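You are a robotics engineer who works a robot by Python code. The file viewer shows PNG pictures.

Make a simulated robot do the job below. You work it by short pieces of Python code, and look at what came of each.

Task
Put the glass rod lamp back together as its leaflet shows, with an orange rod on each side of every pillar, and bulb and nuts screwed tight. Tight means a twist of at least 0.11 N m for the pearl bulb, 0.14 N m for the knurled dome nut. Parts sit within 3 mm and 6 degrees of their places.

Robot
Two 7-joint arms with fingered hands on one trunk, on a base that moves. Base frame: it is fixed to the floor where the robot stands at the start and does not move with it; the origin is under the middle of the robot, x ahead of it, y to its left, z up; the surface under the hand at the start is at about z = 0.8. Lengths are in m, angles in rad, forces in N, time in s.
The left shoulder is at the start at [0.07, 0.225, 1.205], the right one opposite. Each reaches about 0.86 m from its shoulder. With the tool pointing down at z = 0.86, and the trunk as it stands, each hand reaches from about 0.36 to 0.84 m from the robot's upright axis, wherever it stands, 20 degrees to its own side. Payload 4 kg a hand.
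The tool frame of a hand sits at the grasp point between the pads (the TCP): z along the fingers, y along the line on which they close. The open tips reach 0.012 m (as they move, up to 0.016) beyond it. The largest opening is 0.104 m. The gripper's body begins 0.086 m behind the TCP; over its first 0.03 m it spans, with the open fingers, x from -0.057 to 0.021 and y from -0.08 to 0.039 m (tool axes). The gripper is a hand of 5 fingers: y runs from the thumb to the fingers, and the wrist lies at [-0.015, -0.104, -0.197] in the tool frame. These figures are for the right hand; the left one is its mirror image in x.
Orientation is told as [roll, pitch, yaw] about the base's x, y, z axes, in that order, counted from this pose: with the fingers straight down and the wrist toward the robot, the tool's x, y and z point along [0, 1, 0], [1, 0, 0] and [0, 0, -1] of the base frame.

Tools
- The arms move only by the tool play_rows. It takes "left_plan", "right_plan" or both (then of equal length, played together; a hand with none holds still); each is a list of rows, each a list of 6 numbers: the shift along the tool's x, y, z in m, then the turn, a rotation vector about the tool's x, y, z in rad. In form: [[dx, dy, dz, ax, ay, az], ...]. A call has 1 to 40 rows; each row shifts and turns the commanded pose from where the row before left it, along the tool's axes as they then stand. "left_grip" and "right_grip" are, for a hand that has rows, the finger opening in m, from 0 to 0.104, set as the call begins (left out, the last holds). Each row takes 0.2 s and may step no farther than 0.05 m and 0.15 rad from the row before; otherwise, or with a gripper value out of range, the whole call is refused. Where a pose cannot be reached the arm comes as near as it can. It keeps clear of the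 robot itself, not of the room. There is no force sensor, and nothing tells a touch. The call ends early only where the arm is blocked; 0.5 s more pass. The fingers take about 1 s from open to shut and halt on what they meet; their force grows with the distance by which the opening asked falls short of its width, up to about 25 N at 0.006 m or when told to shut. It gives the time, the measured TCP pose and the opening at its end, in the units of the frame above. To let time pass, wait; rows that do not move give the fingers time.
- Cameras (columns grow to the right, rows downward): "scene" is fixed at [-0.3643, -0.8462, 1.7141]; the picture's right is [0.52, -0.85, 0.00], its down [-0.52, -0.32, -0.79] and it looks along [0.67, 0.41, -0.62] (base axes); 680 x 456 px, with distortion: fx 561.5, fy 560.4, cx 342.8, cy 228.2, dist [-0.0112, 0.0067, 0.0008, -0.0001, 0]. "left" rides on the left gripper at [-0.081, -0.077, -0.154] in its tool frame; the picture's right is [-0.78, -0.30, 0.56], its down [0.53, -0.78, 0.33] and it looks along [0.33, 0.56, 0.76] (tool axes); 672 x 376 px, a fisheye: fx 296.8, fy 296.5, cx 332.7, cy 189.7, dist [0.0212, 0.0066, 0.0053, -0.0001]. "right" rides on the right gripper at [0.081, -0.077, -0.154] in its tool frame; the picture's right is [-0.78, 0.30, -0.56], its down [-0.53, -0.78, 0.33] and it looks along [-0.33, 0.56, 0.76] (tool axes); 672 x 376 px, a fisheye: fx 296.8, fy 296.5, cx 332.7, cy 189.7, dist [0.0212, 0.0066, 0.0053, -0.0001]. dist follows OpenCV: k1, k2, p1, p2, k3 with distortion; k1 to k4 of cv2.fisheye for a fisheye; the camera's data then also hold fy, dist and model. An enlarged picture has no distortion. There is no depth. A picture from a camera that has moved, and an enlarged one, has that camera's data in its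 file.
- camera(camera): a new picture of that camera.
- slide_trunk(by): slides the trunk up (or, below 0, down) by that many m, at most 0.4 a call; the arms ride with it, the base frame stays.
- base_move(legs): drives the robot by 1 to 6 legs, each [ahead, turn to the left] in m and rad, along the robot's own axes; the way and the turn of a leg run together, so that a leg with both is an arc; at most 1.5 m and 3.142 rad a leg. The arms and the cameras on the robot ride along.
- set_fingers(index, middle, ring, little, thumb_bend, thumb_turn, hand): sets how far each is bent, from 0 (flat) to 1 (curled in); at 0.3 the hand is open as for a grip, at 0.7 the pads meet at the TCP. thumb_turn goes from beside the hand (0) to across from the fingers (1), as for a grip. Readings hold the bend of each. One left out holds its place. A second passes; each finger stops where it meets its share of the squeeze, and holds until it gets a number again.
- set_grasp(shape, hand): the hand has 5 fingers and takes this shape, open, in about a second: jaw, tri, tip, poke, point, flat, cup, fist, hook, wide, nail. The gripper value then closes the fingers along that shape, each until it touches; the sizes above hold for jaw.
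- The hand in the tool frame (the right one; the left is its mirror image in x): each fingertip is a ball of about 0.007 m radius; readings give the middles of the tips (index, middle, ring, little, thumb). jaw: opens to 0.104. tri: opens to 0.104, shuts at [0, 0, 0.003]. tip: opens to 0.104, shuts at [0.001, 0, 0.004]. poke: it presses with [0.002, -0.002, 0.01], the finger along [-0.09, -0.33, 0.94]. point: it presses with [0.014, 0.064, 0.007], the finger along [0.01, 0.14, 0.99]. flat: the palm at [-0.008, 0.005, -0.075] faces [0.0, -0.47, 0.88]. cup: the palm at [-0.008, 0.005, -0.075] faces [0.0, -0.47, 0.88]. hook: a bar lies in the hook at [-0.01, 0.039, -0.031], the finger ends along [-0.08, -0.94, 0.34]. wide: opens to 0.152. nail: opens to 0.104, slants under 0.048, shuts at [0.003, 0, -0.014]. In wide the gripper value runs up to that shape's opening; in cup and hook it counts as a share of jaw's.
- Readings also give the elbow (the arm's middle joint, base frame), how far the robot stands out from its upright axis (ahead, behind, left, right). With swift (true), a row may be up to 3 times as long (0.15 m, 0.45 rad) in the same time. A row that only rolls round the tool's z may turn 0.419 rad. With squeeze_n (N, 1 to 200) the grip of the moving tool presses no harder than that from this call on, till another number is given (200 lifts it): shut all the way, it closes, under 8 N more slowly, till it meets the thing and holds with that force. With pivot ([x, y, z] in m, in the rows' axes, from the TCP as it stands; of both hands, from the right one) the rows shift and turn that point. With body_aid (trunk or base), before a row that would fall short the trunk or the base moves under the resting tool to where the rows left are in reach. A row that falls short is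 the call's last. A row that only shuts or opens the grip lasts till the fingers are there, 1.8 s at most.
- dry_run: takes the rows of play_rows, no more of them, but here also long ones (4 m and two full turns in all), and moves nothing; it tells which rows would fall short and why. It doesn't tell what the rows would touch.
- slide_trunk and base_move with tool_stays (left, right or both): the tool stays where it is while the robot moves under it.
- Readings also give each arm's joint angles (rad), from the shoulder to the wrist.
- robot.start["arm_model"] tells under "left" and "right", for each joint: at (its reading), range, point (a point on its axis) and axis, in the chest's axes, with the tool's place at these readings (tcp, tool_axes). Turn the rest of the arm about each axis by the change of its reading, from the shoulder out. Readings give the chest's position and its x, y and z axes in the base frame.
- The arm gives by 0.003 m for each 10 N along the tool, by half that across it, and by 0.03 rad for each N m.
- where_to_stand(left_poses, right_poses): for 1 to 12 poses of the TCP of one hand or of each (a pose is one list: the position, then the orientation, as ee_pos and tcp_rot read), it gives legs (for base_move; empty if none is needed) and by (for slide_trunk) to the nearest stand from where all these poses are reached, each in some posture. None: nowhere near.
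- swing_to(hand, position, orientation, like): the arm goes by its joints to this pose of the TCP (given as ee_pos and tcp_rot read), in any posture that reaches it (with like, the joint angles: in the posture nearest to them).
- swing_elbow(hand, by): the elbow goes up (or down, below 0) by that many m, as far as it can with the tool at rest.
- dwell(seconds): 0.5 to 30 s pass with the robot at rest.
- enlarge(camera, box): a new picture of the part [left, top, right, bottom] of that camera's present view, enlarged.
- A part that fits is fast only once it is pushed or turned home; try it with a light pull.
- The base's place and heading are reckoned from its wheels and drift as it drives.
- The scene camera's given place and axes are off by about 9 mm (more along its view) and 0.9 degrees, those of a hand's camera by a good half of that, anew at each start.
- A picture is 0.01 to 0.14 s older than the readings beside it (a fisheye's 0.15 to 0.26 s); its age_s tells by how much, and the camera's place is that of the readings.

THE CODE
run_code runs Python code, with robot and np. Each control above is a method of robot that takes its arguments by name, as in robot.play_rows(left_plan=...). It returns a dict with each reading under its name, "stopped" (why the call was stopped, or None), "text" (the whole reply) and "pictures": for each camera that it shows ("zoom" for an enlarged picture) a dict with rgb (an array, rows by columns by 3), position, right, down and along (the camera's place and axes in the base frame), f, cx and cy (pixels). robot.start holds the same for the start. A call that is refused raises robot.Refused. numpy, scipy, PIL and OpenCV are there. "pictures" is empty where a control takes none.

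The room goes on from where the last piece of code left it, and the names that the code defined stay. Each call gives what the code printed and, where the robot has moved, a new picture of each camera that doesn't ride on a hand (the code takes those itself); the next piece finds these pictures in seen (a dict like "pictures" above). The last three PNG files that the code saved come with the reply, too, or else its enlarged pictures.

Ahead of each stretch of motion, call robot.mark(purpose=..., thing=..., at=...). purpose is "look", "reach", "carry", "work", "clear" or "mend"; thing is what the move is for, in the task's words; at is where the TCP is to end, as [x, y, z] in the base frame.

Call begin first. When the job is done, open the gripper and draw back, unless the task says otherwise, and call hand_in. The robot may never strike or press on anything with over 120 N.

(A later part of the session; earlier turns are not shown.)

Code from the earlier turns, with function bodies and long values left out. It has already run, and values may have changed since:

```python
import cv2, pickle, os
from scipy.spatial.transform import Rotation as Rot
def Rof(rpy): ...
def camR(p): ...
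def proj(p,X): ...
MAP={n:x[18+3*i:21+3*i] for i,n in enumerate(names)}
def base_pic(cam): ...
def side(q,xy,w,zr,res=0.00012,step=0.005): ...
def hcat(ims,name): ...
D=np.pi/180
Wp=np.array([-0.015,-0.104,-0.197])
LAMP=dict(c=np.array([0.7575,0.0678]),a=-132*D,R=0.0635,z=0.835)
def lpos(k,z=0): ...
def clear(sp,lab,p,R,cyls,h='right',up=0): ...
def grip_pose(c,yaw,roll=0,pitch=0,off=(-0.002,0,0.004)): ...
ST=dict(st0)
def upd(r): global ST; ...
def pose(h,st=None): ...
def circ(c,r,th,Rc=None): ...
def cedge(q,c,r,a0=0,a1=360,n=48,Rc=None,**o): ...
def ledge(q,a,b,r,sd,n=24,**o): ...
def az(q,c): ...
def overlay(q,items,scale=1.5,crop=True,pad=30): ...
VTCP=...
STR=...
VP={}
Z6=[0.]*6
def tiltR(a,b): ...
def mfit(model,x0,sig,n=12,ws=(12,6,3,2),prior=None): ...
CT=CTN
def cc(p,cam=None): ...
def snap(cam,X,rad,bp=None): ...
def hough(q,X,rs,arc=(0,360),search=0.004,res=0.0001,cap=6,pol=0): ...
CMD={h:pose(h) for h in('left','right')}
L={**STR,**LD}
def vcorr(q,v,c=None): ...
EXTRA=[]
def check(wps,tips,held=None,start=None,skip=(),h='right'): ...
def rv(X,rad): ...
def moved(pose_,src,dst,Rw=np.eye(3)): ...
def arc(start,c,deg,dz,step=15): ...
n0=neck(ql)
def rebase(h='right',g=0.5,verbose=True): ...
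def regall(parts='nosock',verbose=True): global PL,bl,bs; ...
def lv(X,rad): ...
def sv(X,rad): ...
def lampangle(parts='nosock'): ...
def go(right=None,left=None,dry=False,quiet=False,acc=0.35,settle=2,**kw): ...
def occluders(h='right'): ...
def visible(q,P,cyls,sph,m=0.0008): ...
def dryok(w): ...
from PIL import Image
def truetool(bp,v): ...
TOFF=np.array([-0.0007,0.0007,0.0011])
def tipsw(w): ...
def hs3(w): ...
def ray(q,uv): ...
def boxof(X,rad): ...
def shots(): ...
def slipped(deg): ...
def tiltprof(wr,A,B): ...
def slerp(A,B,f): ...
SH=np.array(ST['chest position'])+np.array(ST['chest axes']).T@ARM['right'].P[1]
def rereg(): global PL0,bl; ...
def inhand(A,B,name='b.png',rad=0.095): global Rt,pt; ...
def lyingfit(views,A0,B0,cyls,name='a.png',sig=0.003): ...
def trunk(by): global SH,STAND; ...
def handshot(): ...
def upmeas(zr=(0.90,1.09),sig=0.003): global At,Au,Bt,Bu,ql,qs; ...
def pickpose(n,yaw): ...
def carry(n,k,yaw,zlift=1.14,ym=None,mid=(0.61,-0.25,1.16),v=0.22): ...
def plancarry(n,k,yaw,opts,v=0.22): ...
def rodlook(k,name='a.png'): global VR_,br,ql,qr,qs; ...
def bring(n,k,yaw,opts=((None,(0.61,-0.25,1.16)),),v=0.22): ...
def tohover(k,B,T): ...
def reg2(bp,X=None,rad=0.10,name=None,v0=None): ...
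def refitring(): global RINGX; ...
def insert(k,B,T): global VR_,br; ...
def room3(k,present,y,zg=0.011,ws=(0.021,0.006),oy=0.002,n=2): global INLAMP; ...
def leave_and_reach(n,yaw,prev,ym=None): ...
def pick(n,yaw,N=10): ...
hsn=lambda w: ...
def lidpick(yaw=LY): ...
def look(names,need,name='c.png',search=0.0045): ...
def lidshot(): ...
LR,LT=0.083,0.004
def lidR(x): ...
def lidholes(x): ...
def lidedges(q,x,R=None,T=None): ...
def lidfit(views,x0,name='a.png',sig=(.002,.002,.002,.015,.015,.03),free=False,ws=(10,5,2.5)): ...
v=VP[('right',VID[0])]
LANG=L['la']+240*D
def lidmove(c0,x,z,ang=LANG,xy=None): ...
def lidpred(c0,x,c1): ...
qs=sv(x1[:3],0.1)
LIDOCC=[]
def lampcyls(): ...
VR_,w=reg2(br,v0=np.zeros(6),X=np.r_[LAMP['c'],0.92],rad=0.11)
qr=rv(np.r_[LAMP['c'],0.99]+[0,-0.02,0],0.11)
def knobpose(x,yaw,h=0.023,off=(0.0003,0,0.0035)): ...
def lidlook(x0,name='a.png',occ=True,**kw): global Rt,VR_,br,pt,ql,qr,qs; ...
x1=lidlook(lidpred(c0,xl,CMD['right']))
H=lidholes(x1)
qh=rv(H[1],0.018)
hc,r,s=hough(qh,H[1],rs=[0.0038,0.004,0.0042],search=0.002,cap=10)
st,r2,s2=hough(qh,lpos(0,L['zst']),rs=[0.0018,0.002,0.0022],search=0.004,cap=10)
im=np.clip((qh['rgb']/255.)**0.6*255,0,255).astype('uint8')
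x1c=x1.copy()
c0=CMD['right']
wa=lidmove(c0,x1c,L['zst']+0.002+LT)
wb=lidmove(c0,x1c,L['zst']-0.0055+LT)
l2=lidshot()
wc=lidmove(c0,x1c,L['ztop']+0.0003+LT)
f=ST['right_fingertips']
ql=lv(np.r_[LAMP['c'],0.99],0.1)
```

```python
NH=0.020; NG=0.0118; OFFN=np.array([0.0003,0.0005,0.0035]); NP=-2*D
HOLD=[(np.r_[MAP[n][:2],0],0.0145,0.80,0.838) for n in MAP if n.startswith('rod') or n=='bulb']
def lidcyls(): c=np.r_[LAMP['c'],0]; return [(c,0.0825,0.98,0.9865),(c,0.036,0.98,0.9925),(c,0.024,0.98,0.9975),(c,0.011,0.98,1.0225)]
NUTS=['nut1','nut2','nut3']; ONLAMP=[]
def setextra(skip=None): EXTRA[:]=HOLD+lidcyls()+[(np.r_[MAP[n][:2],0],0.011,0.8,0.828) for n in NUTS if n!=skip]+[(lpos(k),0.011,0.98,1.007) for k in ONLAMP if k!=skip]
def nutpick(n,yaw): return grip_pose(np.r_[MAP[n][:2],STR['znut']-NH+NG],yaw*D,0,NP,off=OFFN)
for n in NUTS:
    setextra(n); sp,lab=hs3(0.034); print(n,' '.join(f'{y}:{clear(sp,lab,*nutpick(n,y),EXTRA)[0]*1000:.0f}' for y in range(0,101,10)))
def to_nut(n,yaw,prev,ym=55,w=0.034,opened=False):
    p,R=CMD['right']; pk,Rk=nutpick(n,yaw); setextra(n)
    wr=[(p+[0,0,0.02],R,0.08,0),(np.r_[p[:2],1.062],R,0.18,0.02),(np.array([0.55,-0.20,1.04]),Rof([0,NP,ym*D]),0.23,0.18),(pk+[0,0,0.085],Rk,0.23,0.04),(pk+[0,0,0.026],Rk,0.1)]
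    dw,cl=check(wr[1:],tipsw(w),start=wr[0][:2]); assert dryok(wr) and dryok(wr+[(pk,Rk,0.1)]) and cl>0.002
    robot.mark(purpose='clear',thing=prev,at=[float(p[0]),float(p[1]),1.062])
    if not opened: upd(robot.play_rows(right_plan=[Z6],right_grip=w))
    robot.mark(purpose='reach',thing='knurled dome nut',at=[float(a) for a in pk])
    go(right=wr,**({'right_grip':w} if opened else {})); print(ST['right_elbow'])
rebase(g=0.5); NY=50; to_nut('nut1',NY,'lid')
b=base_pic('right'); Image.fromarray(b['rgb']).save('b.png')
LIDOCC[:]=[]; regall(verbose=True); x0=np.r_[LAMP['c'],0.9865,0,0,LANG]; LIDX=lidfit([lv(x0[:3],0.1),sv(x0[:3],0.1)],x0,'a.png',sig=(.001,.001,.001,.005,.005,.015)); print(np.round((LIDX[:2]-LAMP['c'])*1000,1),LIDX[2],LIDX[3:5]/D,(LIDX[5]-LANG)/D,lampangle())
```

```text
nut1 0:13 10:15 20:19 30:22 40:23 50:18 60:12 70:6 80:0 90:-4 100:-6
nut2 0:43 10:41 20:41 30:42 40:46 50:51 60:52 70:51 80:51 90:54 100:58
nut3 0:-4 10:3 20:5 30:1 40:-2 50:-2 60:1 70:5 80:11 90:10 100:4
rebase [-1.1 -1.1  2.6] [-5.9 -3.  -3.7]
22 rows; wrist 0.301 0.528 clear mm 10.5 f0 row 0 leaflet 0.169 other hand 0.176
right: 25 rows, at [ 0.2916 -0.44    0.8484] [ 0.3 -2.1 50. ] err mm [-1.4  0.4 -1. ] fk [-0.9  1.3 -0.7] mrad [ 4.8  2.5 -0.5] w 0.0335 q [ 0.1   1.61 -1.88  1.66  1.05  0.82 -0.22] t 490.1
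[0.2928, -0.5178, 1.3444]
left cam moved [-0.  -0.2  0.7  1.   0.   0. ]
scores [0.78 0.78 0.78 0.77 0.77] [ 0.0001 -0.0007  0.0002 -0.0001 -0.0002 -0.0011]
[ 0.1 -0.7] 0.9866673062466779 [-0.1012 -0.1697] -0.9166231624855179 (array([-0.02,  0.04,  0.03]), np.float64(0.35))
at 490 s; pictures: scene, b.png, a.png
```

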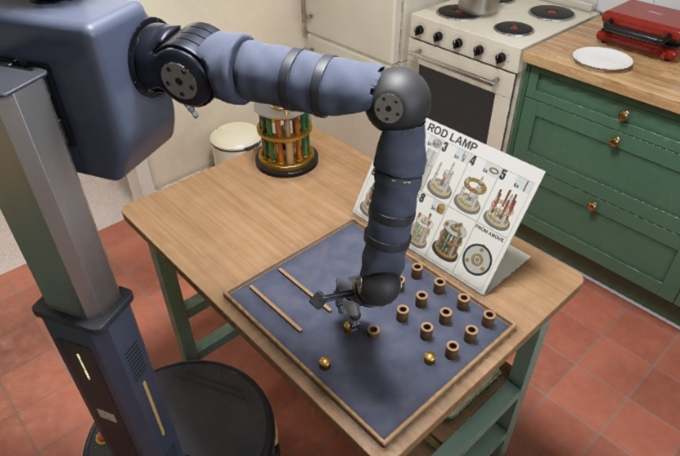

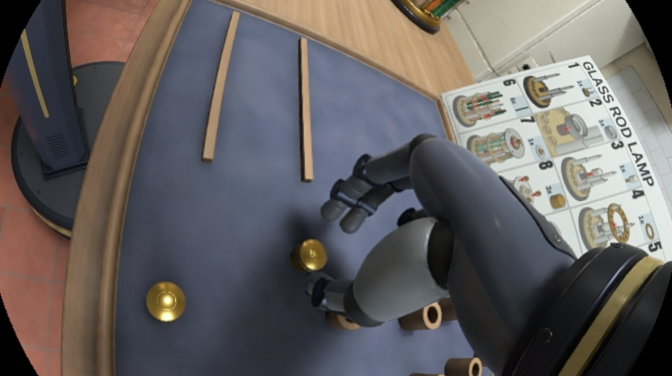

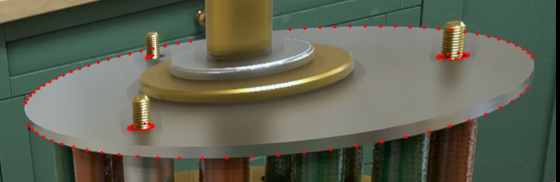

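```python
b,v=look(['nut1','nut2'],'nut1')
qr=vcorr(cc(snap('right',MAP['nut1']-[0,0,0.01],0.025,b)),VP[('right',v)],VTCP[('right',v)]); qs=cc(snap('scene',MAP['nut3'],0.07))
gm=lambda im,g=0.6:np.clip((im/255.)**g*255,0,255).astype('uint8')
hcat([gm(qr['rgb']),gm(side(qs,MAP['nut3'],0.016,(0.80,0.835),0.00007))],'a.png'); print(MAP['nut1'],STR['znut'])
```

```text
seen [('nut2', [0.2, 0.5])]
Traceback (most recent call last):
  File "code213", line 1, in <module>
    b,v=look(['nut1','nut2'],'nut1')
        ~~~~^^^^^^^^^^^^^^^^^^^^^^^^
  File "code199", line 10, in look
    assert need in [g[3] for g in good],'target not seen'
           ^^^^^^^^^^^^^^^^^^^^^^^^^^^^
AssertionError: target not seen
at 490 s; pictures: c.png
```

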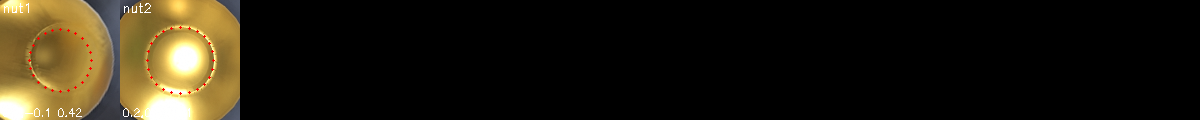

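```python
br=base_pic('right'); qr=cc(snap('right',MAP['nut1']-[0,0,0.01],0.025,br)); qs=cc(snap('scene',MAP['nut3'],0.07))
gm=lambda im,g=0.6:np.clip((im/255.)**g*255,0,255).astype('uint8')
hcat([gm(qr['rgb']),gm(side(qs,MAP['nut3'],0.016,(0.80,0.835),0.00007))],'a.png'); print(MAP['nut1'],STR['znut'])
```

```text
[ 0.2931 -0.4398  0.8282] 0.8281484549632234
at 490 s; pictures: a.png
```

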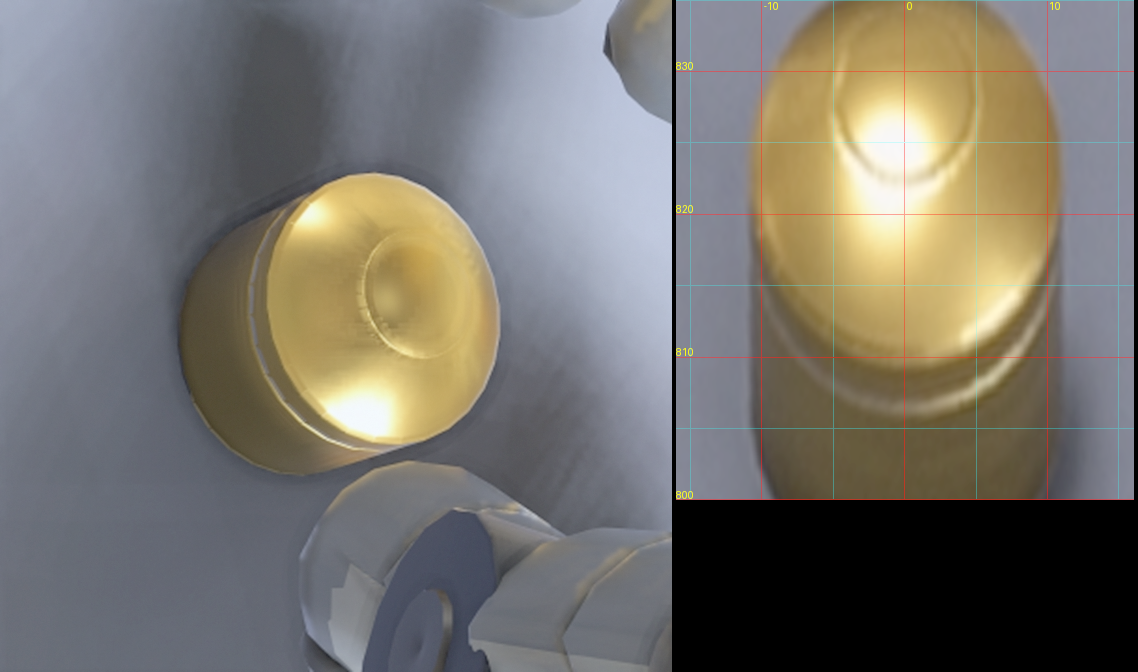

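```python
NR=0.011; NS=0.0157
def nutedges(q,x):
    c=np.array(x[:3]); Rc=tiltR(x[3],x[4]); e=Rc[:,2]; d=Rc.T@(q['position']-c); a=np.degrees(np.arctan2(d[1],d[0])); el=np.degrees(np.arctan2(d[2]-NS,np.hypot(d[0],d[1])))
    o=[ledge(q,c+e*0.0015,c+e*(NS-0.001),NR,sd,10) for sd in(1,-1)]+[cedge(q,c+e*0.0003,NR-0.0002,a-75,a+75,20,Rc=Rc)]
    if el>42: o+=[cedge(q,c+e*NS,NR-0.0002,a+100,a+260,22,Rc=Rc),cedge(q,c+e*NH,0.005,a-80,a+80,10,Rc=Rc)]
    else: o+=[cedge(q,c+e*NH,0.0048,a+115,a+245,8,Rc=Rc)]
    return o
def nutfit(views,x0,name='a.png',sig=(.002,.002,.001,.01,.01),cy=(),ws=(14,7,3.5)):
    hp,ap=occluders(); hp=hp.copy(); hp[:,3]-=0.0003; sig=np.array(sig); sc=np.r_[1,1,1,60,60]; X=lambda y:np.array(x0)+y*sc
    raw=lambda y:[e for q in views for e in nutedges(q,X(y))]; y0=np.zeros(5); cy=list(cy) or [(np.zeros(3),0.001,0,0.001)]
    masks=[visible(q,P,cy,hp if q.get('cam')=='right' else np.r_[hp,ap],0.0005) for q,P,Pn,o in raw(y0)]
    mod=lambda y:[(q,P[m],Pn[m],o) for (q,P,Pn,o),m in zip(raw(y),masks) if m.sum()>=3]
    y=mfit(mod,y0,sig/sc/2,10,ws=ws,prior=lambda y:y*sc/sig)
    if name: hcat([overlay(dict(q,rgb=gm(q['rgb'])),[(dict(q,rgb=q['rgb']),)+m[1:] for m in mod(y) if m[0] is q],1.0,pad=60) if False else nutdraw(q,[m for m in mod(y) if m[0] is q]) for q in views],name)
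    return X(y)
def nutdraw(q,ms,size=430):
    im=gm(q['rgb']); k=size/im.shape[0]; im=cv2.resize(im,None,fx=k,fy=k,interpolation=cv2.INTER_AREA).copy()
    for m in ms:
        for u in proj(q,m[1]): cv2.circle(im,(int((u[0]+.5)*k*16),int((u[1]+.5)*k*16)),16,(255,0,0),-1,cv2.LINE_AA,4)
    return im
def nut_in_tool(n):
    global br
    br=base_pic('right'); q=cc(snap('right',MAP[n]-[0,0,0.01],0.025,br)); pt,Rt=truetool(br,np.zeros(6)); pt=pt+Rt@TOFF
    x=nutfit([q],np.r_[MAP[n][:2],STR['znut']-NH,0,0],sig=(.003,.003,.0012,.003,.003)); kt=Rt.T@(x[:3]+[0,0,NG]-pt); print('nut',np.round((x[:3]-MAP[n]+[0,0,NH])*1000,1),'grip point in tool',np.round(kt*1000,1)); return kt
kt=nut_in_tool('nut1')
```

```text
Traceback (most recent call last):
  File "code27", line 12, in mfit
    x=fit_edges(model,np.array(x0)+(rng.normal(size=len(x0))*sig if k else 0),ws,prior,verbose=False); best.append((edge_score(model,x),x))
  File "code19", line 89, in fit_edges
    s=least_squares(f,x,loss='cauchy',f_scale=max(0.5,w/6),x_scale=1e-3); x=s.x
  File "code19", line 86, in f
    r=[np.sum((proj(q,P)-m)*n,1)[ok] for (q,P,Pn,o),(m,ok,n) in zip(model(y),M)]
                                                                    ~~~~~^^^
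  File "code215", line 12, in <lambda>
    mod=lambda y:[(q,P[m],Pn[m],o) for (q,P,Pn,o),m in zip(raw(y),masks) if m.sum()>=3]
                     ~^^^
IndexError: boolean index did not match indexed array along axis 0; size of axis is 8 but size of corresponding boolean axis is 22
at 490 s; pictures: 1627_zoom.png
```

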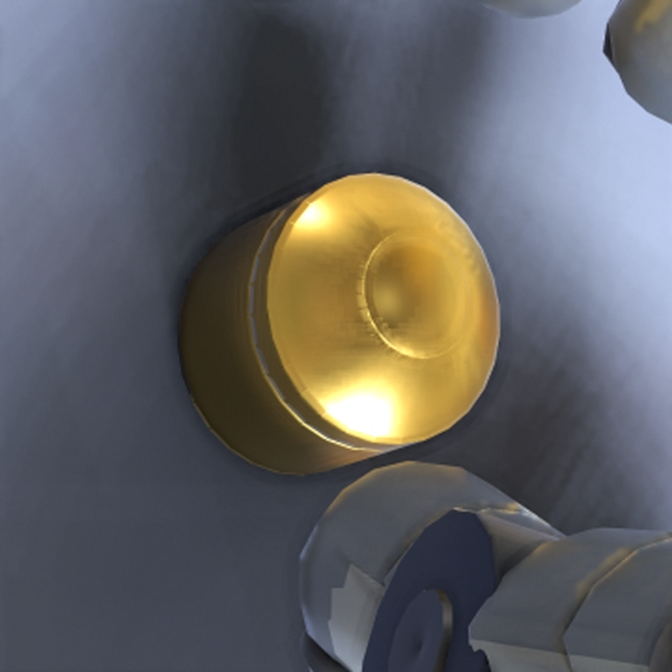

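```python
def nutedges(q,x):
    c=np.array(x[:3]); Rc=tiltR(x[3],x[4]); e=Rc[:,2]; d=Rc.T@(q['position']-c); a=np.degrees(np.arctan2(d[1],d[0]))
    o=[ledge(q,c+e*0.0015,c+e*(NS-0.001),NR,sd,10) for sd in(1,-1)]+[cedge(q,c+e*0.0003,NR-0.0002,a-75,a+75,20,Rc=Rc)]
    if q.get('cam')=='right': o+=[cedge(q,c+e*NS,NR-0.0002,a+100,a+260,22,Rc=Rc),cedge(q,c+e*NH,0.005,a-80,a+80,10,Rc=Rc)]
    else: o+=[cedge(q,c+e*NH,0.0048,a+115,a+245,8,Rc=Rc)]
    return o
def nutfit(views,x0,name='a.png',sig=(.002,.002,.001,.01,.01),cy=(),ws=(14,7,3.5)):
    hp,ap=occluders(); hp=hp.copy(); hp[:,3]-=0.0003; sig=np.array(sig); sc=np.r_[1,1,1,30,30]; X=lambda y:np.array(x0)+2.5*sig*np.tanh(y*sc/(2.5*sig))
    raw=lambda y:[e for q in views for e in nutedges(q,X(y))]; y0=np.zeros(5); cy=list(cy) or [(np.zeros(3),0.001,0,0.001)]
    masks=[visible(q,P,cy,hp if q.get('cam')=='right' else np.r_[hp,ap],0.0005) for q,P,Pn,o in raw(y0)]
    mod=lambda y:[(q,P[m],Pn[m],o) for (q,P,Pn,o),m in zip(raw(y),masks) if m.sum()>=3]
    y=mfit(mod,y0,sig/sc/2,10,ws=ws,prior=lambda y:y*sc/sig)
    if name: hcat([nutdraw(q,[m for m in mod(y) if m[0] is q]) for q in views],name)
    return X(y)
kt=nut_in_tool('nut1')
```

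```text
scores [0.4  0.39 0.35 0.35 0.35] [-0.0008  0.0002  0.0036 -0.0001  0.0003]
nut [-0.8  0.2  2.5] grip point in tool [ 1.1 -1.3 26.3]
at 490 s; pictures: a.png
```

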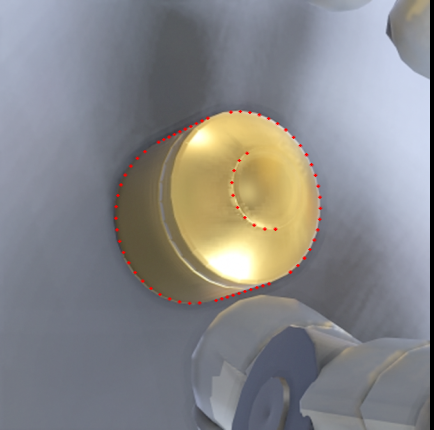

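```python
NR=0.0111
def nut_in_tool(n):
    global br
    br=base_pic('right'); q=cc(snap('right',MAP[n]-[0,0,0.01],0.025,br)); pt,Rt=truetool(br,np.zeros(6)); pt=pt+Rt@TOFF
    x=nutfit([q],np.r_[MAP[n][:2],STR['znut']-NH,0,0],'c.png',sig=(.003,.003,.0002,.002,.002)); kt=Rt.T@(x[:3]+[0,0,NG]-pt); print('nut',np.round((x[:3]-MAP[n]+[0,0,NH])*1000,1),'grip point in tool',np.round(kt*1000,1),'true-cmd',np.round((pt-CMD['right'][0])*1000,1))
    p,R=CMD['right']; CMD['right']=(p+0.7*(pt-p),R); return kt
BOXN=[255,190,385,320]
def nutshot(): return gm(robot.enlarge(camera='right',box=BOXN)['pictures']['zoom']['rgb'][::1,::1],0.7)
def picknut(n):
    global NUTT,n0
    kt=nut_in_tool(n); p,R=CMD['right']; tgt=p+R@(kt-OFFN); w=[(np.r_[tgt[:2],p[2]-0.008],R,0.04,0.004),(tgt,R,0.04)]; assert dryok(w); go(right=w,acc=0.25,settle=1,quiet=True)
    upd(robot.play_rows(right_plan=[Z6,Z6,Z6],right_grip=0.015,squeeze_n=12)); f=ST['right_fingertips']; print('grip',ST['right_gripper_width'],f[0],f[1],f[4],ST['right_joint angles'])
    e=R.T@np.array([0,0,1.]); NUTT=(np.array([0.0003,f[4][1]+0.0158,0.0035])-e*NG,e); n0=nutshot(); hcat([cv2.resize(n0,(450,450))],'b.png')
    assert 0.026<(f[0][1]+f[1][1])/2-f[4][1]<0.034 and abs(f[0][1]-f[1][1])<0.003,'check the grip'
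picknut('nut1')
```

```text
scores [0.37 0.33 0.32 0.31 0.28] [ 0.001   0.0004 -0.     -0.      0.    ]
nut [ 1.   0.4 -0.1] grip point in tool [-0.2 -0.1 28.9] true-cmd [ 0.6  0.3 -0.6]
grip 0.0152 [0.0082, 0.014, 0.0037] [-0.0088, 0.0134, 0.0033] [-0.0003, -0.0145, 0.003] [0.094, 1.539, -1.88, 1.583, 1.07, 0.836, -0.218]
at 493 s; pictures: scene, c.png, b.png
```

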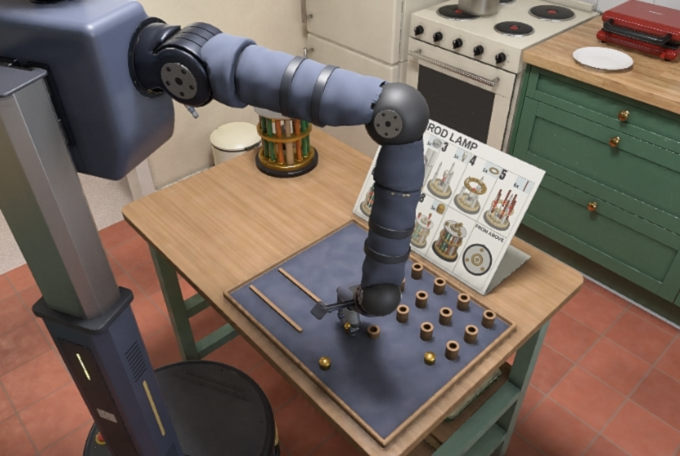

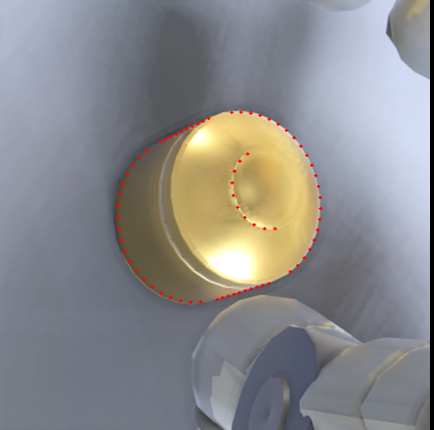

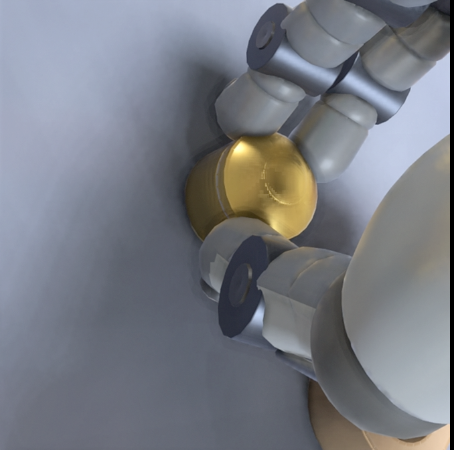

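```python
p,R=CMD['right']; br=base_pic('right'); qr=cc(snap('right',p+[0,0,-0.004],0.025,br)); qs=cc(snap('scene',p,0.07)); pt,Rt=truetool(br,np.zeros(6)); pt=pt+Rt@TOFF
x=nutfit([qr],np.r_[(p+R@NUTT[0])[:2],STR['znut']-NH,0,0],'c.png',sig=(.002,.002,.0003,.02,.02)); print(np.round(Rt.T@(x[:3]+[0,0,NG]-pt)*1000,1),x[3:]/D,np.round((pt-p)*1000,1),[round((pt+Rt@np.array(ST['right_fingertips'][i]))[2]-x[2],4) for i in(0,1,4)])
hcat([gm(side(qs,x[:2],0.03,(0.795,0.85),0.00012))],'a.png')
def nutpose(k,yaw,zb,T=None):
    T=T or NUTT; R=Rof([0,NP,yaw*D]); e=R@T[1]; R=tiltR(e[1],-e[0])@R; return np.r_[lpos(k)[:2],zb]-R@T[0],R
for k in(0,5,10):
    o=[]
    for y in range(-60,126,15):
        w=nutpose(k,y,0.9866); c=min(clear(*hs3(ww),*w,lidcyls()[1:])[0] for ww in(0.028,0.015)); d=np.linalg.norm(w[0]+w[1]@Wp-SH); o.append(f'{y}:{c*1000:.0f}/{d:.2f}')
    print(k,' '.join(o))
print('lid face',[round(clear(*hs3(ww),*nutpose(0,30,0.9866),lidcyls()[:1])[0]*1000,1) for ww in(0.028,0.015)])
```

```text
scores [0.42 0.22 0.16 0.14 0.13] [-0.0018 -0.0019  0.0013 -0.0009  0.0006]
[ 0.7 -0.5  3.4] [-1.3499  1.0277] [-0.3 -0.7  0.5] [np.float64(0.0121), np.float64(0.0123), np.float64(0.0117)]
0 -60:18/0.55 -45:16/0.52 -30:12/0.49 -15:8/0.47 0:4/0.46 15:3/0.45 30:2/0.46 45:4/0.47 60:1/0.49 75:2/0.51 90:3/0.54 105:6/0.57 120:10/0.60
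5 -60:8/0.65 -45:3/0.62 -30:1/0.59 -15:-0/0.57 0:0/0.56 15:3/0.56 30:7/0.56 45:12/0.57 60:18/0.59 75:16/0.62 90:12/0.65 105:8/0.68 120:4/0.70
10 -60:1/0.63 -45:2/0.60 -30:3/0.58 -15:6/0.55 0:10/0.53 15:14/0.52 30:18/0.52 45:13/0.53 60:8/0.55 75:3/0.57 90:1/0.59 105:-0/0.62 120:0/0.65
lid face [np.float64(3.8), np.float64(3.5)]
at 493 s; pictures: c.png, a.png
```

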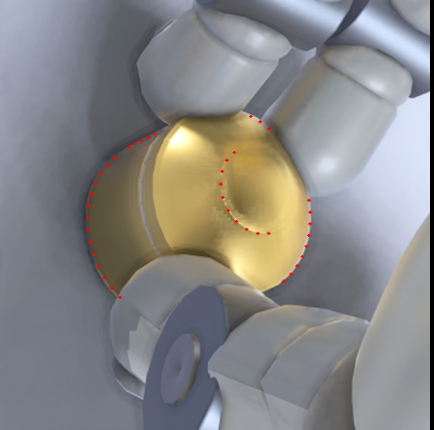

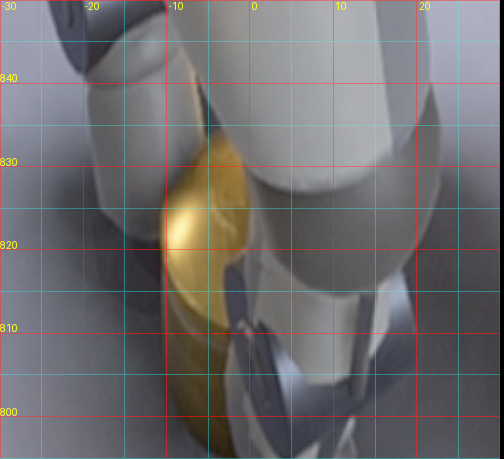

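```python
def carrynut(n,k,yaw,opts=(50,35,15,5,65),zlift=0.90):
    p,R=CMD['right']; ph,Rh=nutpose(k,yaw,L['zst']+0.005); setextra(n); held=np.array([np.r_[NUTT[0]+NUTT[1]*h+NR*0.7*np.array([np.cos(a),np.sin(a),0]),0.0035] for h in(0.003,0.012) for a in np.arange(8)*np.pi/4])
    for ym in opts:
        wr=[(np.r_[p[:2],zlift],R,0.12,0.035),(np.array([0.55,-0.21,1.06]),Rof([0,NP,ym*D]),0.22,0.16),(np.r_[ph[:2],1.068],Rh,0.22,0.02),(ph,Rh,0.07)]
        if dryok(wr) and dryok(wr+[(*nutpose(k,-30,0.988),0.1)]): break
    else: raise RuntimeError('no carry')
    dw,cl=check(wr,ST['right_fingertips'],held); print('via',ym); assert cl>0.002
    robot.mark(purpose='carry',thing='knurled dome nut',at=[float(a) for a in nutpose(k,yaw,L['zst'])[0]])
    go(right=wr,acc=0.3); NUTS.remove(n); f=ST['right_fingertips']; print('held',ST['right_gripper_width'],f[0],f[1],f[4],ST['right_elbow'])
def regR():
    global br,VR_,pt,Rt
    br=base_pic('right'); q0=cc(snap('right',LIDX[:3],0.105,br)); hp,ap=occluders(); hp=hp.copy(); hp[:,3]+=0.003; p,R=CMD['right']; hp=np.r_[hp,[np.r_[p+[0,0,-0.004],0.017]]]; lim=lambda v:np.r_[v[:3],0.003*np.tanh(v[3:]/0.003)]
    cy=[c for c in lidcyls()[1:]]+[(lpos(k),0.0115,0.987,1.007) for k in ONLAMP]
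    def raw(v):
        q=vcorr(q0,lim(v),LIDX[:3]); o=lidedges(q,LIDX)[:-3]
        for k in(0,5,10):
            if k not in ONLAMP: o+=[cedge(q,lpos(k,L['zst']),0.002,0,330,10)]+[ledge(q,lpos(k,0.989),lpos(k,0.996),0.0029,sd,5) for sd in(1,-1)]
        a=az(q,LIDX); o+=[cedge(q,LIDX[:3]+[0,0,0.0358],0.009,0,345,20)]
        return o
    masks=[visible(q,P,cy,hp,0.0005)&((proj(q,P)>5)&(proj(q,P)<np.array(q['rgb'].shape[1::-1])-5)).all(1) for q,P,Pn,o in raw(np.zeros(6))]
    mod=lambda v:[(q,P[m],Pn[m],o) for (q,P,Pn,o),m in zip(raw(v),masks) if m.sum()>=3]
    VR_=lim(mfit(mod,np.zeros(6),np.array([.001]*3+[.0005]*3),8,ws=(8,4,2),prior=lambda v:v/np.array([.002]*3+[.002]*3)))
    Rm=camR(br); R=Rm@CT['right'][1].T; p=br['position']-R@CT['right'][0]; M=Rot.from_rotvec(VR_[3:]).as_matrix(); Rt=M@R; pt=M@(p-LIDX[:3])+LIDX[:3]+VR_[:3]+Rt@TOFF
    return nutdraw(q0,[(None,P) for q,P,Pn,o in []]) if False else nutdraw(mod(VR_)[0][0],mod(VR_))
def rvl(X,rad): return vcorr(cc(snap('right',X,rad,br)),VR_,LIDX[:3])
def nutlook(k,zr=(0.98,1.03)):
    global ql,qs,qr
    regall(verbose=False); im=regR(); p,R=CMD['right']; print('true-cmd',np.round((pt-p)*1000,1)); c=pt+Rt@NUTT[0]; e=Rt@NUTT[1]
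    ql,qs,qr=lv(c+[0,0,0.006],0.028),sv(c,0.07),rvl(c+[0,0,0.006],0.028)
    x=nutfit([ql,qr],np.r_[c,-e[1],e[0]],'c.png',sig=(.0015,.0015,.001,.02,.02),cy=lidcyls()[1:],ws=(12,6,3)); print('nut off stud',np.round((x[:2]-lpos(k)[:2])*1000,1),'bottom',round(x[2],4),'tilt',np.round(x[3:]/D,1))
    hcat([gm(side(q,lpos(k),0.022,zr,0.0001),0.7) for q in(ql,qs)]+[im],'a.png'); print('az',round(az(ql,lpos(k))),round(az(qs,lpos(k)))); return x
e=Rt.T@tiltR(x[3]*0.5,x[4]*0.5)[:,2]; NUTT=(Rt.T@(x[:3]-pt),e)
carrynut('nut1',10,50); xn=nutlook(10)
```

```text
27 rows; wrist 0.29 0.529 clear mm 5.5 held row 26 leaflet 0.18 other hand 0.115
via 50
right: 29 rows, at [0.745 0.134 1.02 ] [ 0.8 -2.9 50.1] err mm [-1.5  0.3  1.4] fk [-1.5 -0.2 -0.6] mrad [2.7 4.8 3. ] w 0.0153 q [ 0.94  0.29 -0.98  1.33  0.81 -1.04  0.15] t 499.6
held 0.0153 [0.009, 0.0126, 0.0036] [-0.0088, 0.0143, 0.004] [-0.0002, -0.0166, 0.0032] [0.5049, -0.2173, 1.1694]
scores [0.58 0.55 0.53 0.53 0.53] [-0.0002  0.002  -0.0005  0.0003  0.0005  0.0001]
true-cmd [-0.1  0.8 -1.3]
scores [0.22 0.2  0.2  0.17 0.14] [-0.0024 -0.0002  0.0003  0.001   0.0021]
nut off stud [-2.3  0.7] bottom 1.0024 tilt [1.8 2.8]
az 140 -139
at 500 s; pictures: scene, c.png, a.png
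```

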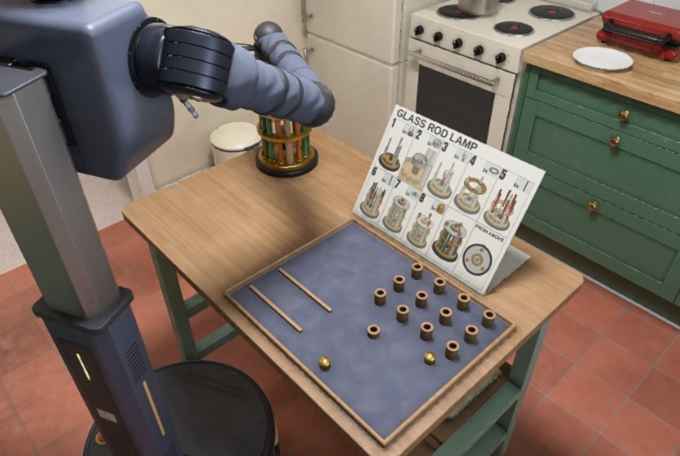

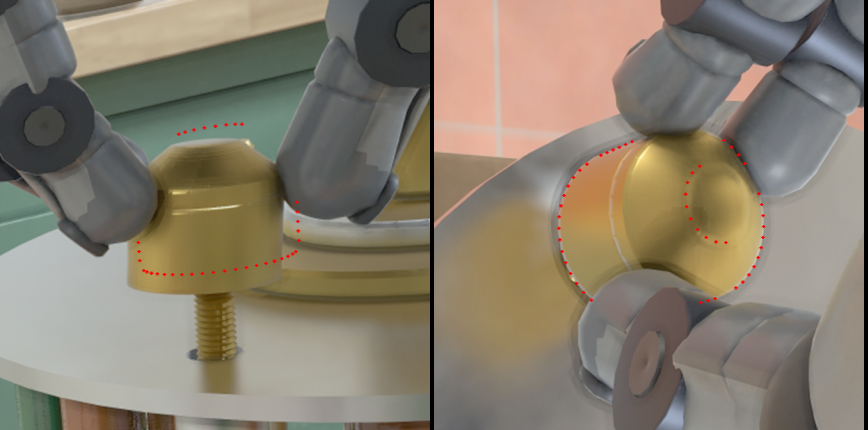

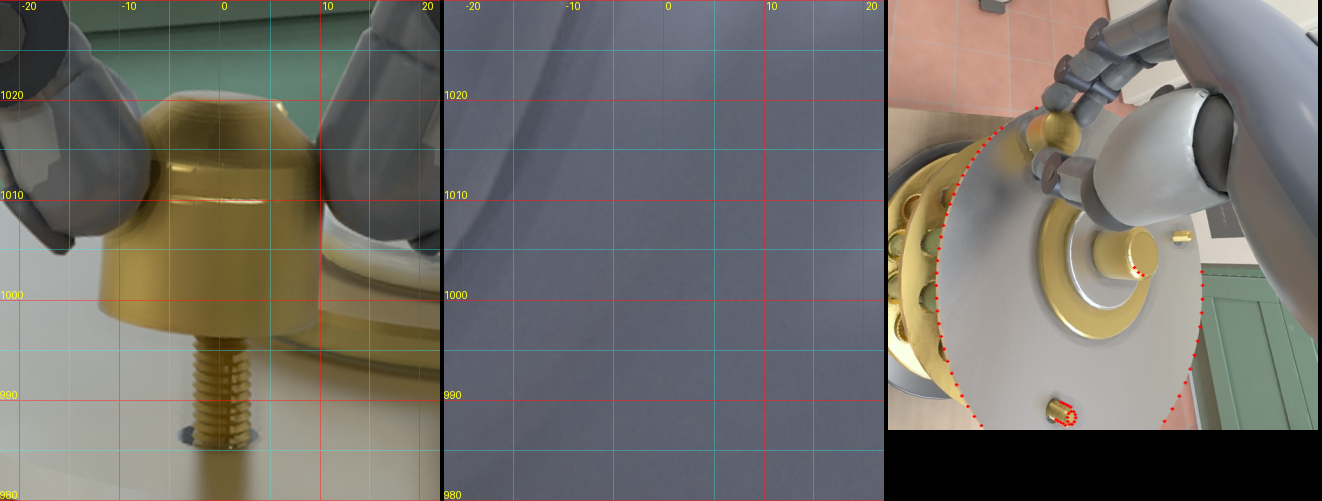

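```python
rt=np.array([np.cos(-130*D),np.sin(-130*D)])
x0=np.r_[lpos(10)[:2]+rt*-0.0013,0.9993,0,0]; 
for tx in(1,-1):
    e=tiltR(0.03*tx,0)[:,2]; print(tx,e, tiltR(0,0.03*tx)[:,2])
lean=rt*np.tan(2.5*D); x0[3:]=[-lean[1],lean[0]]
xn=nutfit([ql,qr],x0,'c.png',sig=(.0015,.0015,.0007,.03,.03),cy=lidcyls()[1:],ws=(12,6,3)); print('nut off stud',np.round((xn[:2]-lpos(10)[:2])*1000,1),'bottom',round(xn[2],4),'tilt',np.round(xn[3:]/D,1))
print([round((pt+Rt@np.array(ST['right_fingertips'][i]))[2]-xn[2],4) for i in(0,1,4)])
n1=nutshot(); hcat([n0,n1],'b.png')
```

```text
1 [ 0.     -0.03    0.9996] [0.03   0.     0.9996]
-1 [0.     0.03   0.9996] [-0.03   -0.      0.9996]
scores [0.41 0.31 0.29 0.29 0.28] [-0.0002  0.0004 -0.0006  0.0019  0.0005]
nut off stud [0.7 1.4] bottom 0.9988 tilt [ 4.6 -0.7]
[np.float64(0.0158), np.float64(0.0152), np.float64(0.0145)]
at 500 s; pictures: c.png, b.png
```

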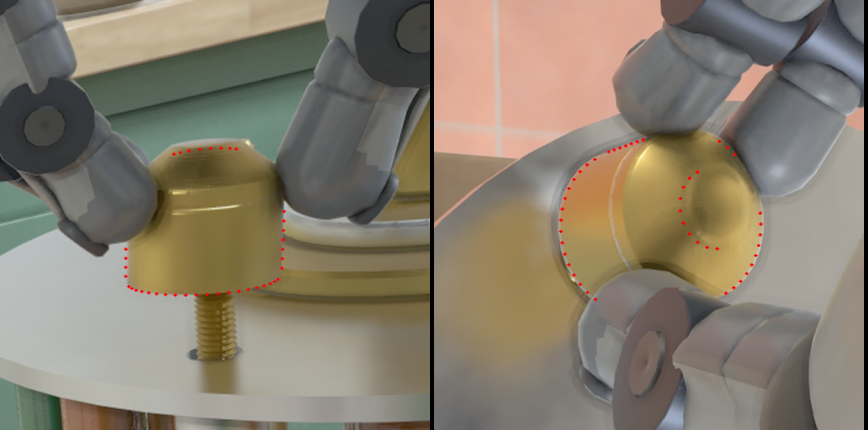

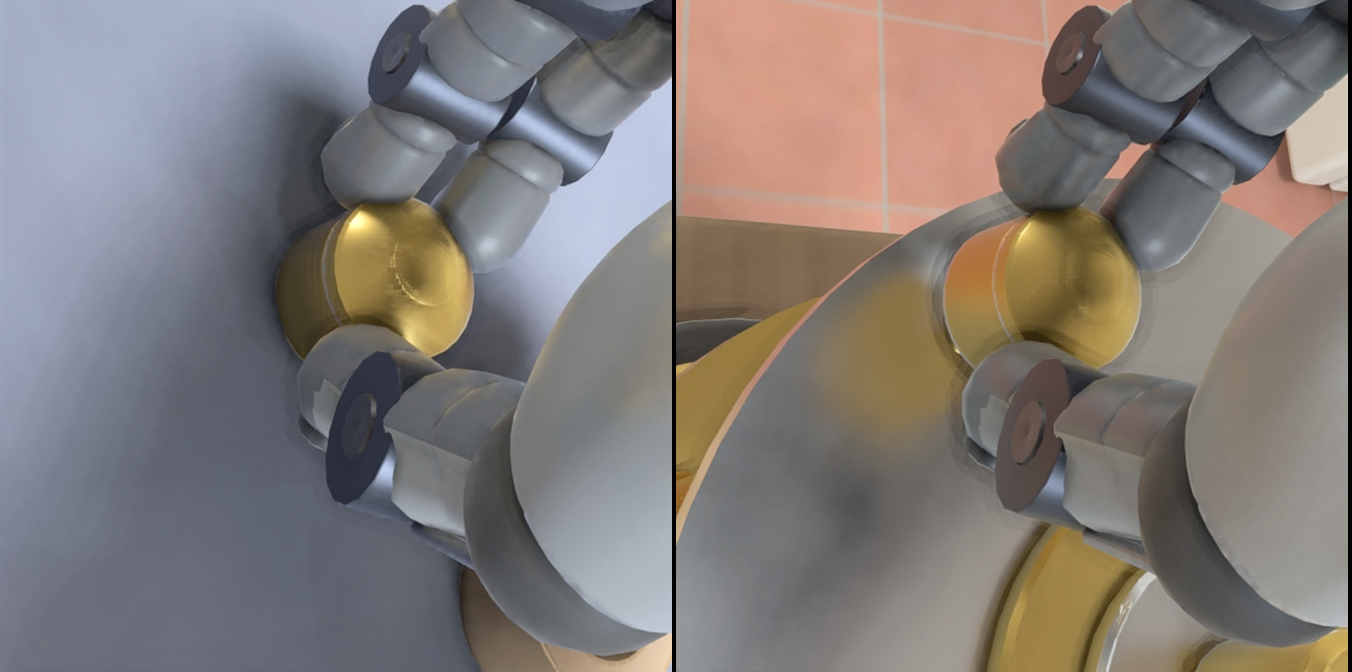

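```python
NH,NS=0.021,0.0164
xn=nutfit([ql,qr],np.r_[xn[:2],0.9992,x0[3:]],'c.png',sig=(.001,.001,.0005,.03,.03),cy=lidcyls()[1:],ws=(10,5,3)); print('nut off stud',np.round((xn[:2]-lpos(10)[:2])*1000,1),'bottom',round(xn[2],4),'tilt',np.round(xn[3:]/D,1))
```

```text
scores [0.34 0.33 0.31 0.3  0.29] [-0.0006 -0.0002 -0.0001  0.0006  0.0006]
nut off stud [0.1 1.2] bottom 0.9991 tilt [ 2.9 -0.7]
at 500 s; pictures: c.png
```

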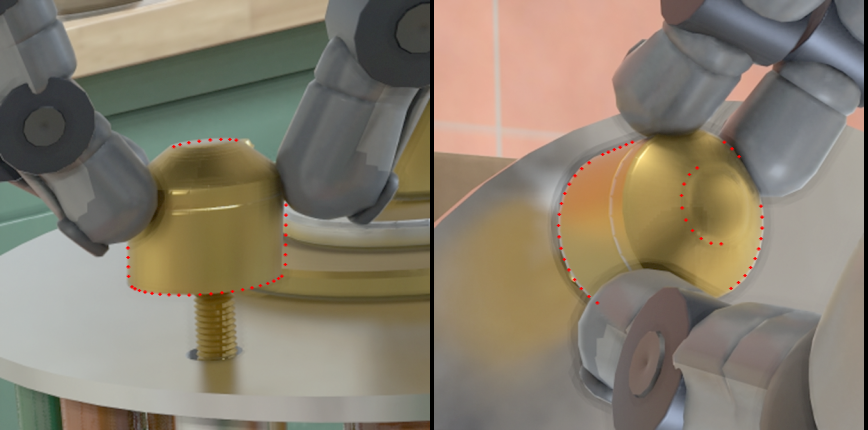

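```python
xn[:2]=lpos(10)[:2]+[0.0005,0.0013]; c0=CMD['right']; Mx=tiltR(xn[3],xn[4]).T
NUTT=(c0[1].T@(xn[:3]-c0[0]),c0[1].T@tiltR(xn[3],xn[4])[:,2])
w1=moved(c0,xn[:3],lpos(10,xn[2]+0.0003),Mx); w2=moved(c0,xn[:3],lpos(10,xn[2]-0.0038),Mx)
go(right=[(*w1,0.008,0.0004),(*w2,0.008)],acc=0.1); f=ST['right_fingertips']; print('held',ST['right_gripper_width'],f[0],f[1],f[4])
def sidenut(k,name='a.png',zr=(0.98,1.03)):
    global ql
    regall(verbose=False); ql=lv(lpos(k,1.004),0.03); im=gm(side(ql,lpos(k),0.022,zr,0.0001),0.7)
    if name: hcat([im,cv2.resize(nutshot(),(500,500))],name)
    return im
s0=sidenut(10)
```

```text
right: 8 rows, at [0.7445 0.1335 1.0147] [-0.7 -0.6 50.1] err mm [-1.7  0.1 -0.2] fk [-2.6 -0.5 -0.5] mrad [ 5.1 -0.8  2.1] w 0.0166 q [ 0.96  0.27 -1.    1.31  0.79 -1.09  0.15] t 501.7
held 0.0166 [0.0096, 0.0137, 0.0038] [-0.0088, 0.0143, 0.004] [0.0, -0.0163, 0.0029]
at 502 s; pictures: scene, a.png
```

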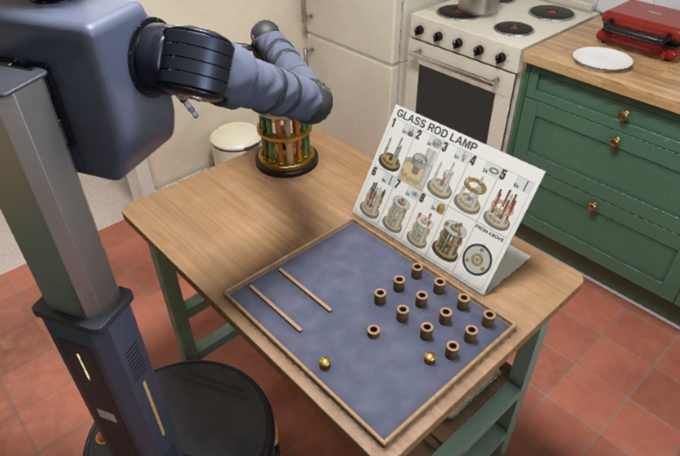

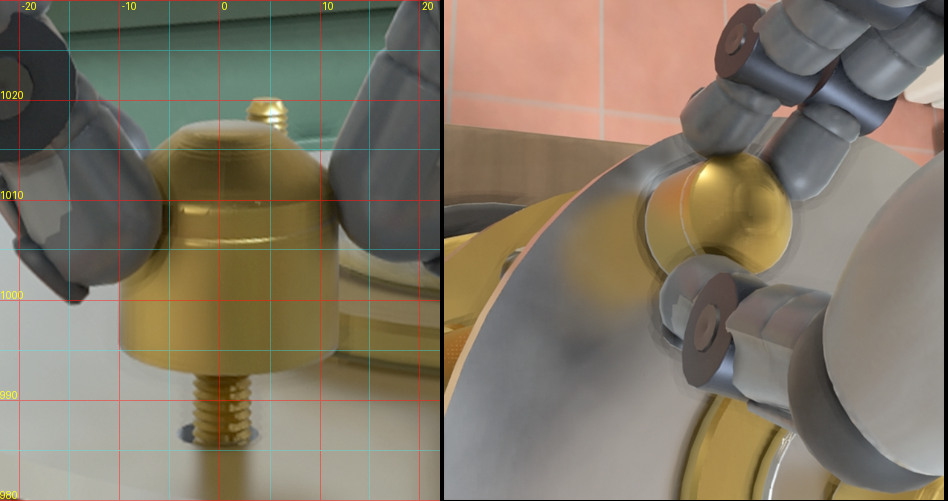

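```python
print(pose('right'))
print(CMD)
print(NUTT)
print({k:v for k,v in ST.items() if k not in ('pictures','text')})
```

```text
(array([0.7445, 0.1335, 1.0147]), array([[-0.7674,  0.641 ,  0.0156],
       [ 0.641 ,  0.7675, -0.    ],
       [-0.012 ,  0.01  , -0.9999]]))
{'left': (array([0.6853, 0.2904, 0.9831]), array([[ 0.351 ,  0.8144,  0.4622],
       [ 0.8303, -0.0426, -0.5556],
       [-0.4328,  0.5788, -0.6911]])), 'right': (array([0.7462, 0.1334, 1.0149]), array([[-0.7661,  0.6426,  0.0148],
       [ 0.6426,  0.7662, -0.0052],
       [-0.0147,  0.0055, -0.9999]]))}
(array([0.001 , 0.0002, 0.0196]), array([-0.0147,  0.0055, -0.9999]))
{'stopped': None, 'clock': 501.7, 'left_ee_pos': [0.6869, 0.2907, 0.9814], 'left_tcp_rot': [-0.56, -0.617, -0.054], 'left_gripper_width': 0.1037, 'left_shape': 'jaw', 'left_bend': [0.3, 0.3, 0.3, 0.3, 0.3, 0.97], 'left_fingertips': [[-0.0058, 0.0579, 0.0023], [0.0117, 0.059, 0.0042], [0.028, 0.0604, 0.0001], [0.0426, 0.0573, -0.0189], [-0.0004, -0.059, 0.0017]], 'left_joint angles': [0.312, 0.546, -0.433, 1.422, 1.81, -0.45, -0.791], 'left_elbow': [0.2067, 0.4282, 1.0853], 'right_ee_pos': [0.7445, 0.1335, 1.0147], 'right_tcp_rot': [-0.012, -0.01, 0.875], 'right_gripper_width': 0.0166, 'right_shape': 'tri', 'right_bend': [0.65, 0.64, 0.98, 0.99, 0.63, 1.0], 'right_fingertips': [[0.0096, 0.0137, 0.0038], [-0.0088, 0.0143, 0.004], [-0.0256, -0.0057, -0.0599], [-0.0362, -0.0074, -0.0662], [0.0, -0.0163, 0.0029]], 'right_joint angles': [0.956, 0.274, -0.998, 1.312, 0.792, -1.086, 0.154], 'right_elbow': [0.513, -0.211, 1.1771], 'trunk travel left (down, up)': [-0.847, 0.093], 'robot x, y, heading': [0.1146, 0.0094, 0.204], 'stands out': [0.695, 0.27, 0.465, 0.378], 'chest position': [0.1164, 0.0118, 1.3511], 'chest axes': [[0.9786, 0.2058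, -0.0003], [-0.2058, 0.9786, -0.0001], [0.0003, 0.0001, 1.0]], 'arm_model': {'left': {'at': [1.36659, 0.07976, -0.91089, 1.45875, 0.61872, -1.84586, 0.9341], 'range': [[-1.15192, 2.96706], [-0.40143, 2.56563], [-2.56563, 2.56563], [0.03491, 2.51327], [-2.86234, 2.86234], [-2.00713, 2.00713], [-3.00197, 3.00197]], 'point': [[0.0698, 0.1552, 0.0001], [0.0698, 0.2252, 0.0], [0.1664, 0.2331, -0.02], [0.3957, 0.2357, -0.0549], [0.4438, 0.1624, -0.0045], [0.5057, -0.0007, 0.1138], [0.5388, -0.0007, 0.0699]], 'axis': [[0.0, -1.0, 0.0002], [0.2026, 0.0002, 0.9793], [-0.9761, -0.0797, 0.202], [-0.1122, -0.6112, -0.7835], [-0.2939, 0.7736, -0.5614], [-0.642, -0.5949, -0.4837], [-0.6017, 0.0, 0.7987]], 'slides': [False, False, False, False, False, False, False], 'tcp': [0.6102, -0.0157, -0.0834], 'tool_axes': [[-0.0003, 1.0, -0.0002], [1.0, 0.0003, -0.0001], [-0.0001, -0.0002, -1.0]]}, 'right': {'at': [0.58853, 2.1286, -0.50789, 2.25584, 1.73329, -0.80634, 0.48695], 'range': [[-1.15192, 2.96706], [-0.40143, 2.56563], [-2.56563, 2.56563], [0.03491, 2.51327], [-2.86234, 2.86234], [-2.00713, 2.00713], [-3.00197, 3.00197]], 'point': [[0.0698, -0.1548, 0.0001], [0.0698, -0.2248, 0.0001], [0.0407, -0.3088, 0.0437], [-0.0081, -0.5099, 0.1483], [0.0913, -0.4928, 0.1402], [0.2866, -0.4217, 0.1046], [0.3197, -0.4217, 0.0607]], 'axis': [[0.0, -1.0, 0.0002], [-0.8316, -0.0001, -0.5553], [-0.2939, -0.8484, 0.4403], [-0.0072, 0.4626, 0.8865], [0.9261, 0.3375, -0.1685], [0.3734, -0.8838, 0.2818], [0.6021, -0.0002, -0.7984]], 'slides': [False, False, False, False, False, False, False], 'tcp': [0.3911, -0.4067, -0.0926], 'tool_axes': [[0.0003, 1.0, 0.0], [1.0, -0.0003, 0.0004], [0.0004, 0.0, -1.0]]}}, "right joints allow a turn about the tool's z of": [1.92, -1.222], "left joints allow a turn about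 the tool's z of": [2.443, 0.0]}
at 502 s; pictures: none, as the robot has not moved
```

```python
im0=sidenut(10)
```

```text
at 502 s; pictures: a.png
```

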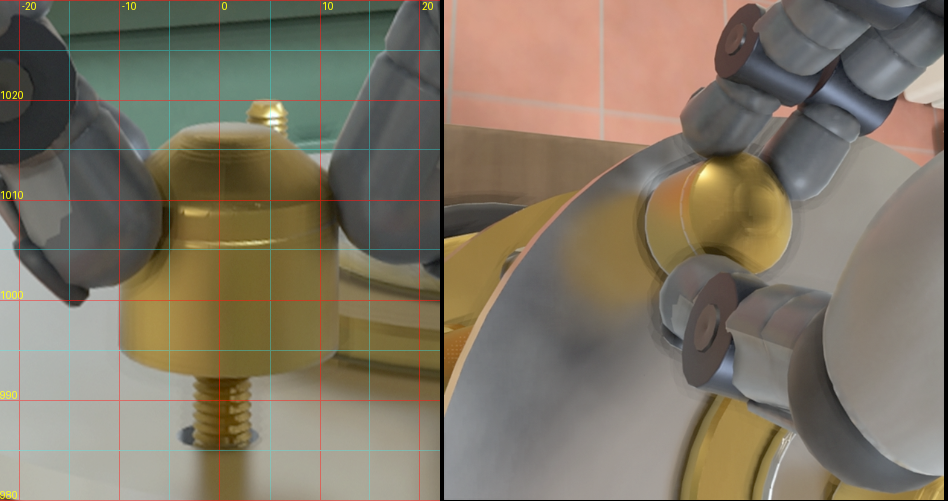

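```python
p,R=CMD['right']; c=p+R@NUTT[0]; print(c, lpos(10), nutpose(10,50,0.9953)[0])
st=(p,R)
w=arc(st,c,-30,-0.0015); w+=arc(w[-1][:2],c,-65,-0.0007)
print(dryok(w)); setextra(None) if False else None
print(check(w,ST['right_fingertips']))
```

```text
[0.7459 0.134  0.9953] [0.7459 0.134  0.    ] [0.7462 0.1334 1.0149]
True
14 rows; wrist 0.524 0.601 clear mm 9.7 f0 row 13 leaflet 0.321 other hand 0.105
(np.float64(0.5236070069929486), np.float64(0.009720222271996853))
at 502 s; pictures: scene
```

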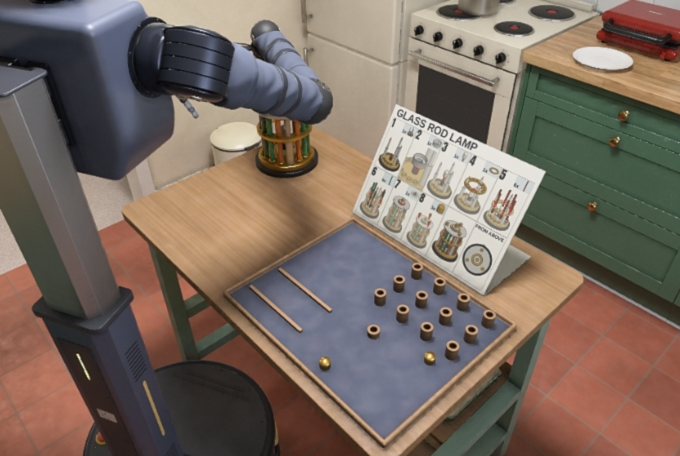

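```python
robot.mark(purpose='work',thing='knurled dome nut',at=[0.746,0.134,1.007])
go(right=w); print(ST['right_fingertips'])
im1=sidenut(10,None); hcat([im0,im1,cv2.resize(nutshot(),(500,500))],'a.png')
```

```text
right: 16 rows, at [0.7437 0.1332 1.0121] [ -0.7  -0.2 -45.1] err mm [-1.5 -0.5 -0.6] fk [-1.7 -0.5 -0. ] mrad [ 2.3 -0.1 -2.9] w 0.0158 q [ 1.1  -0.15 -1.13  0.86  0.26 -1.79  1.79] t 505.4
[[0.0092, 0.0149, 0.0034], [-0.0098, 0.0143, 0.0038], [-0.0252, -0.0061, -0.0589], [-0.0367, -0.0076, -0.065], [0.0, -0.0163, 0.0029]]
at 505 s; pictures: scene, a.png
```

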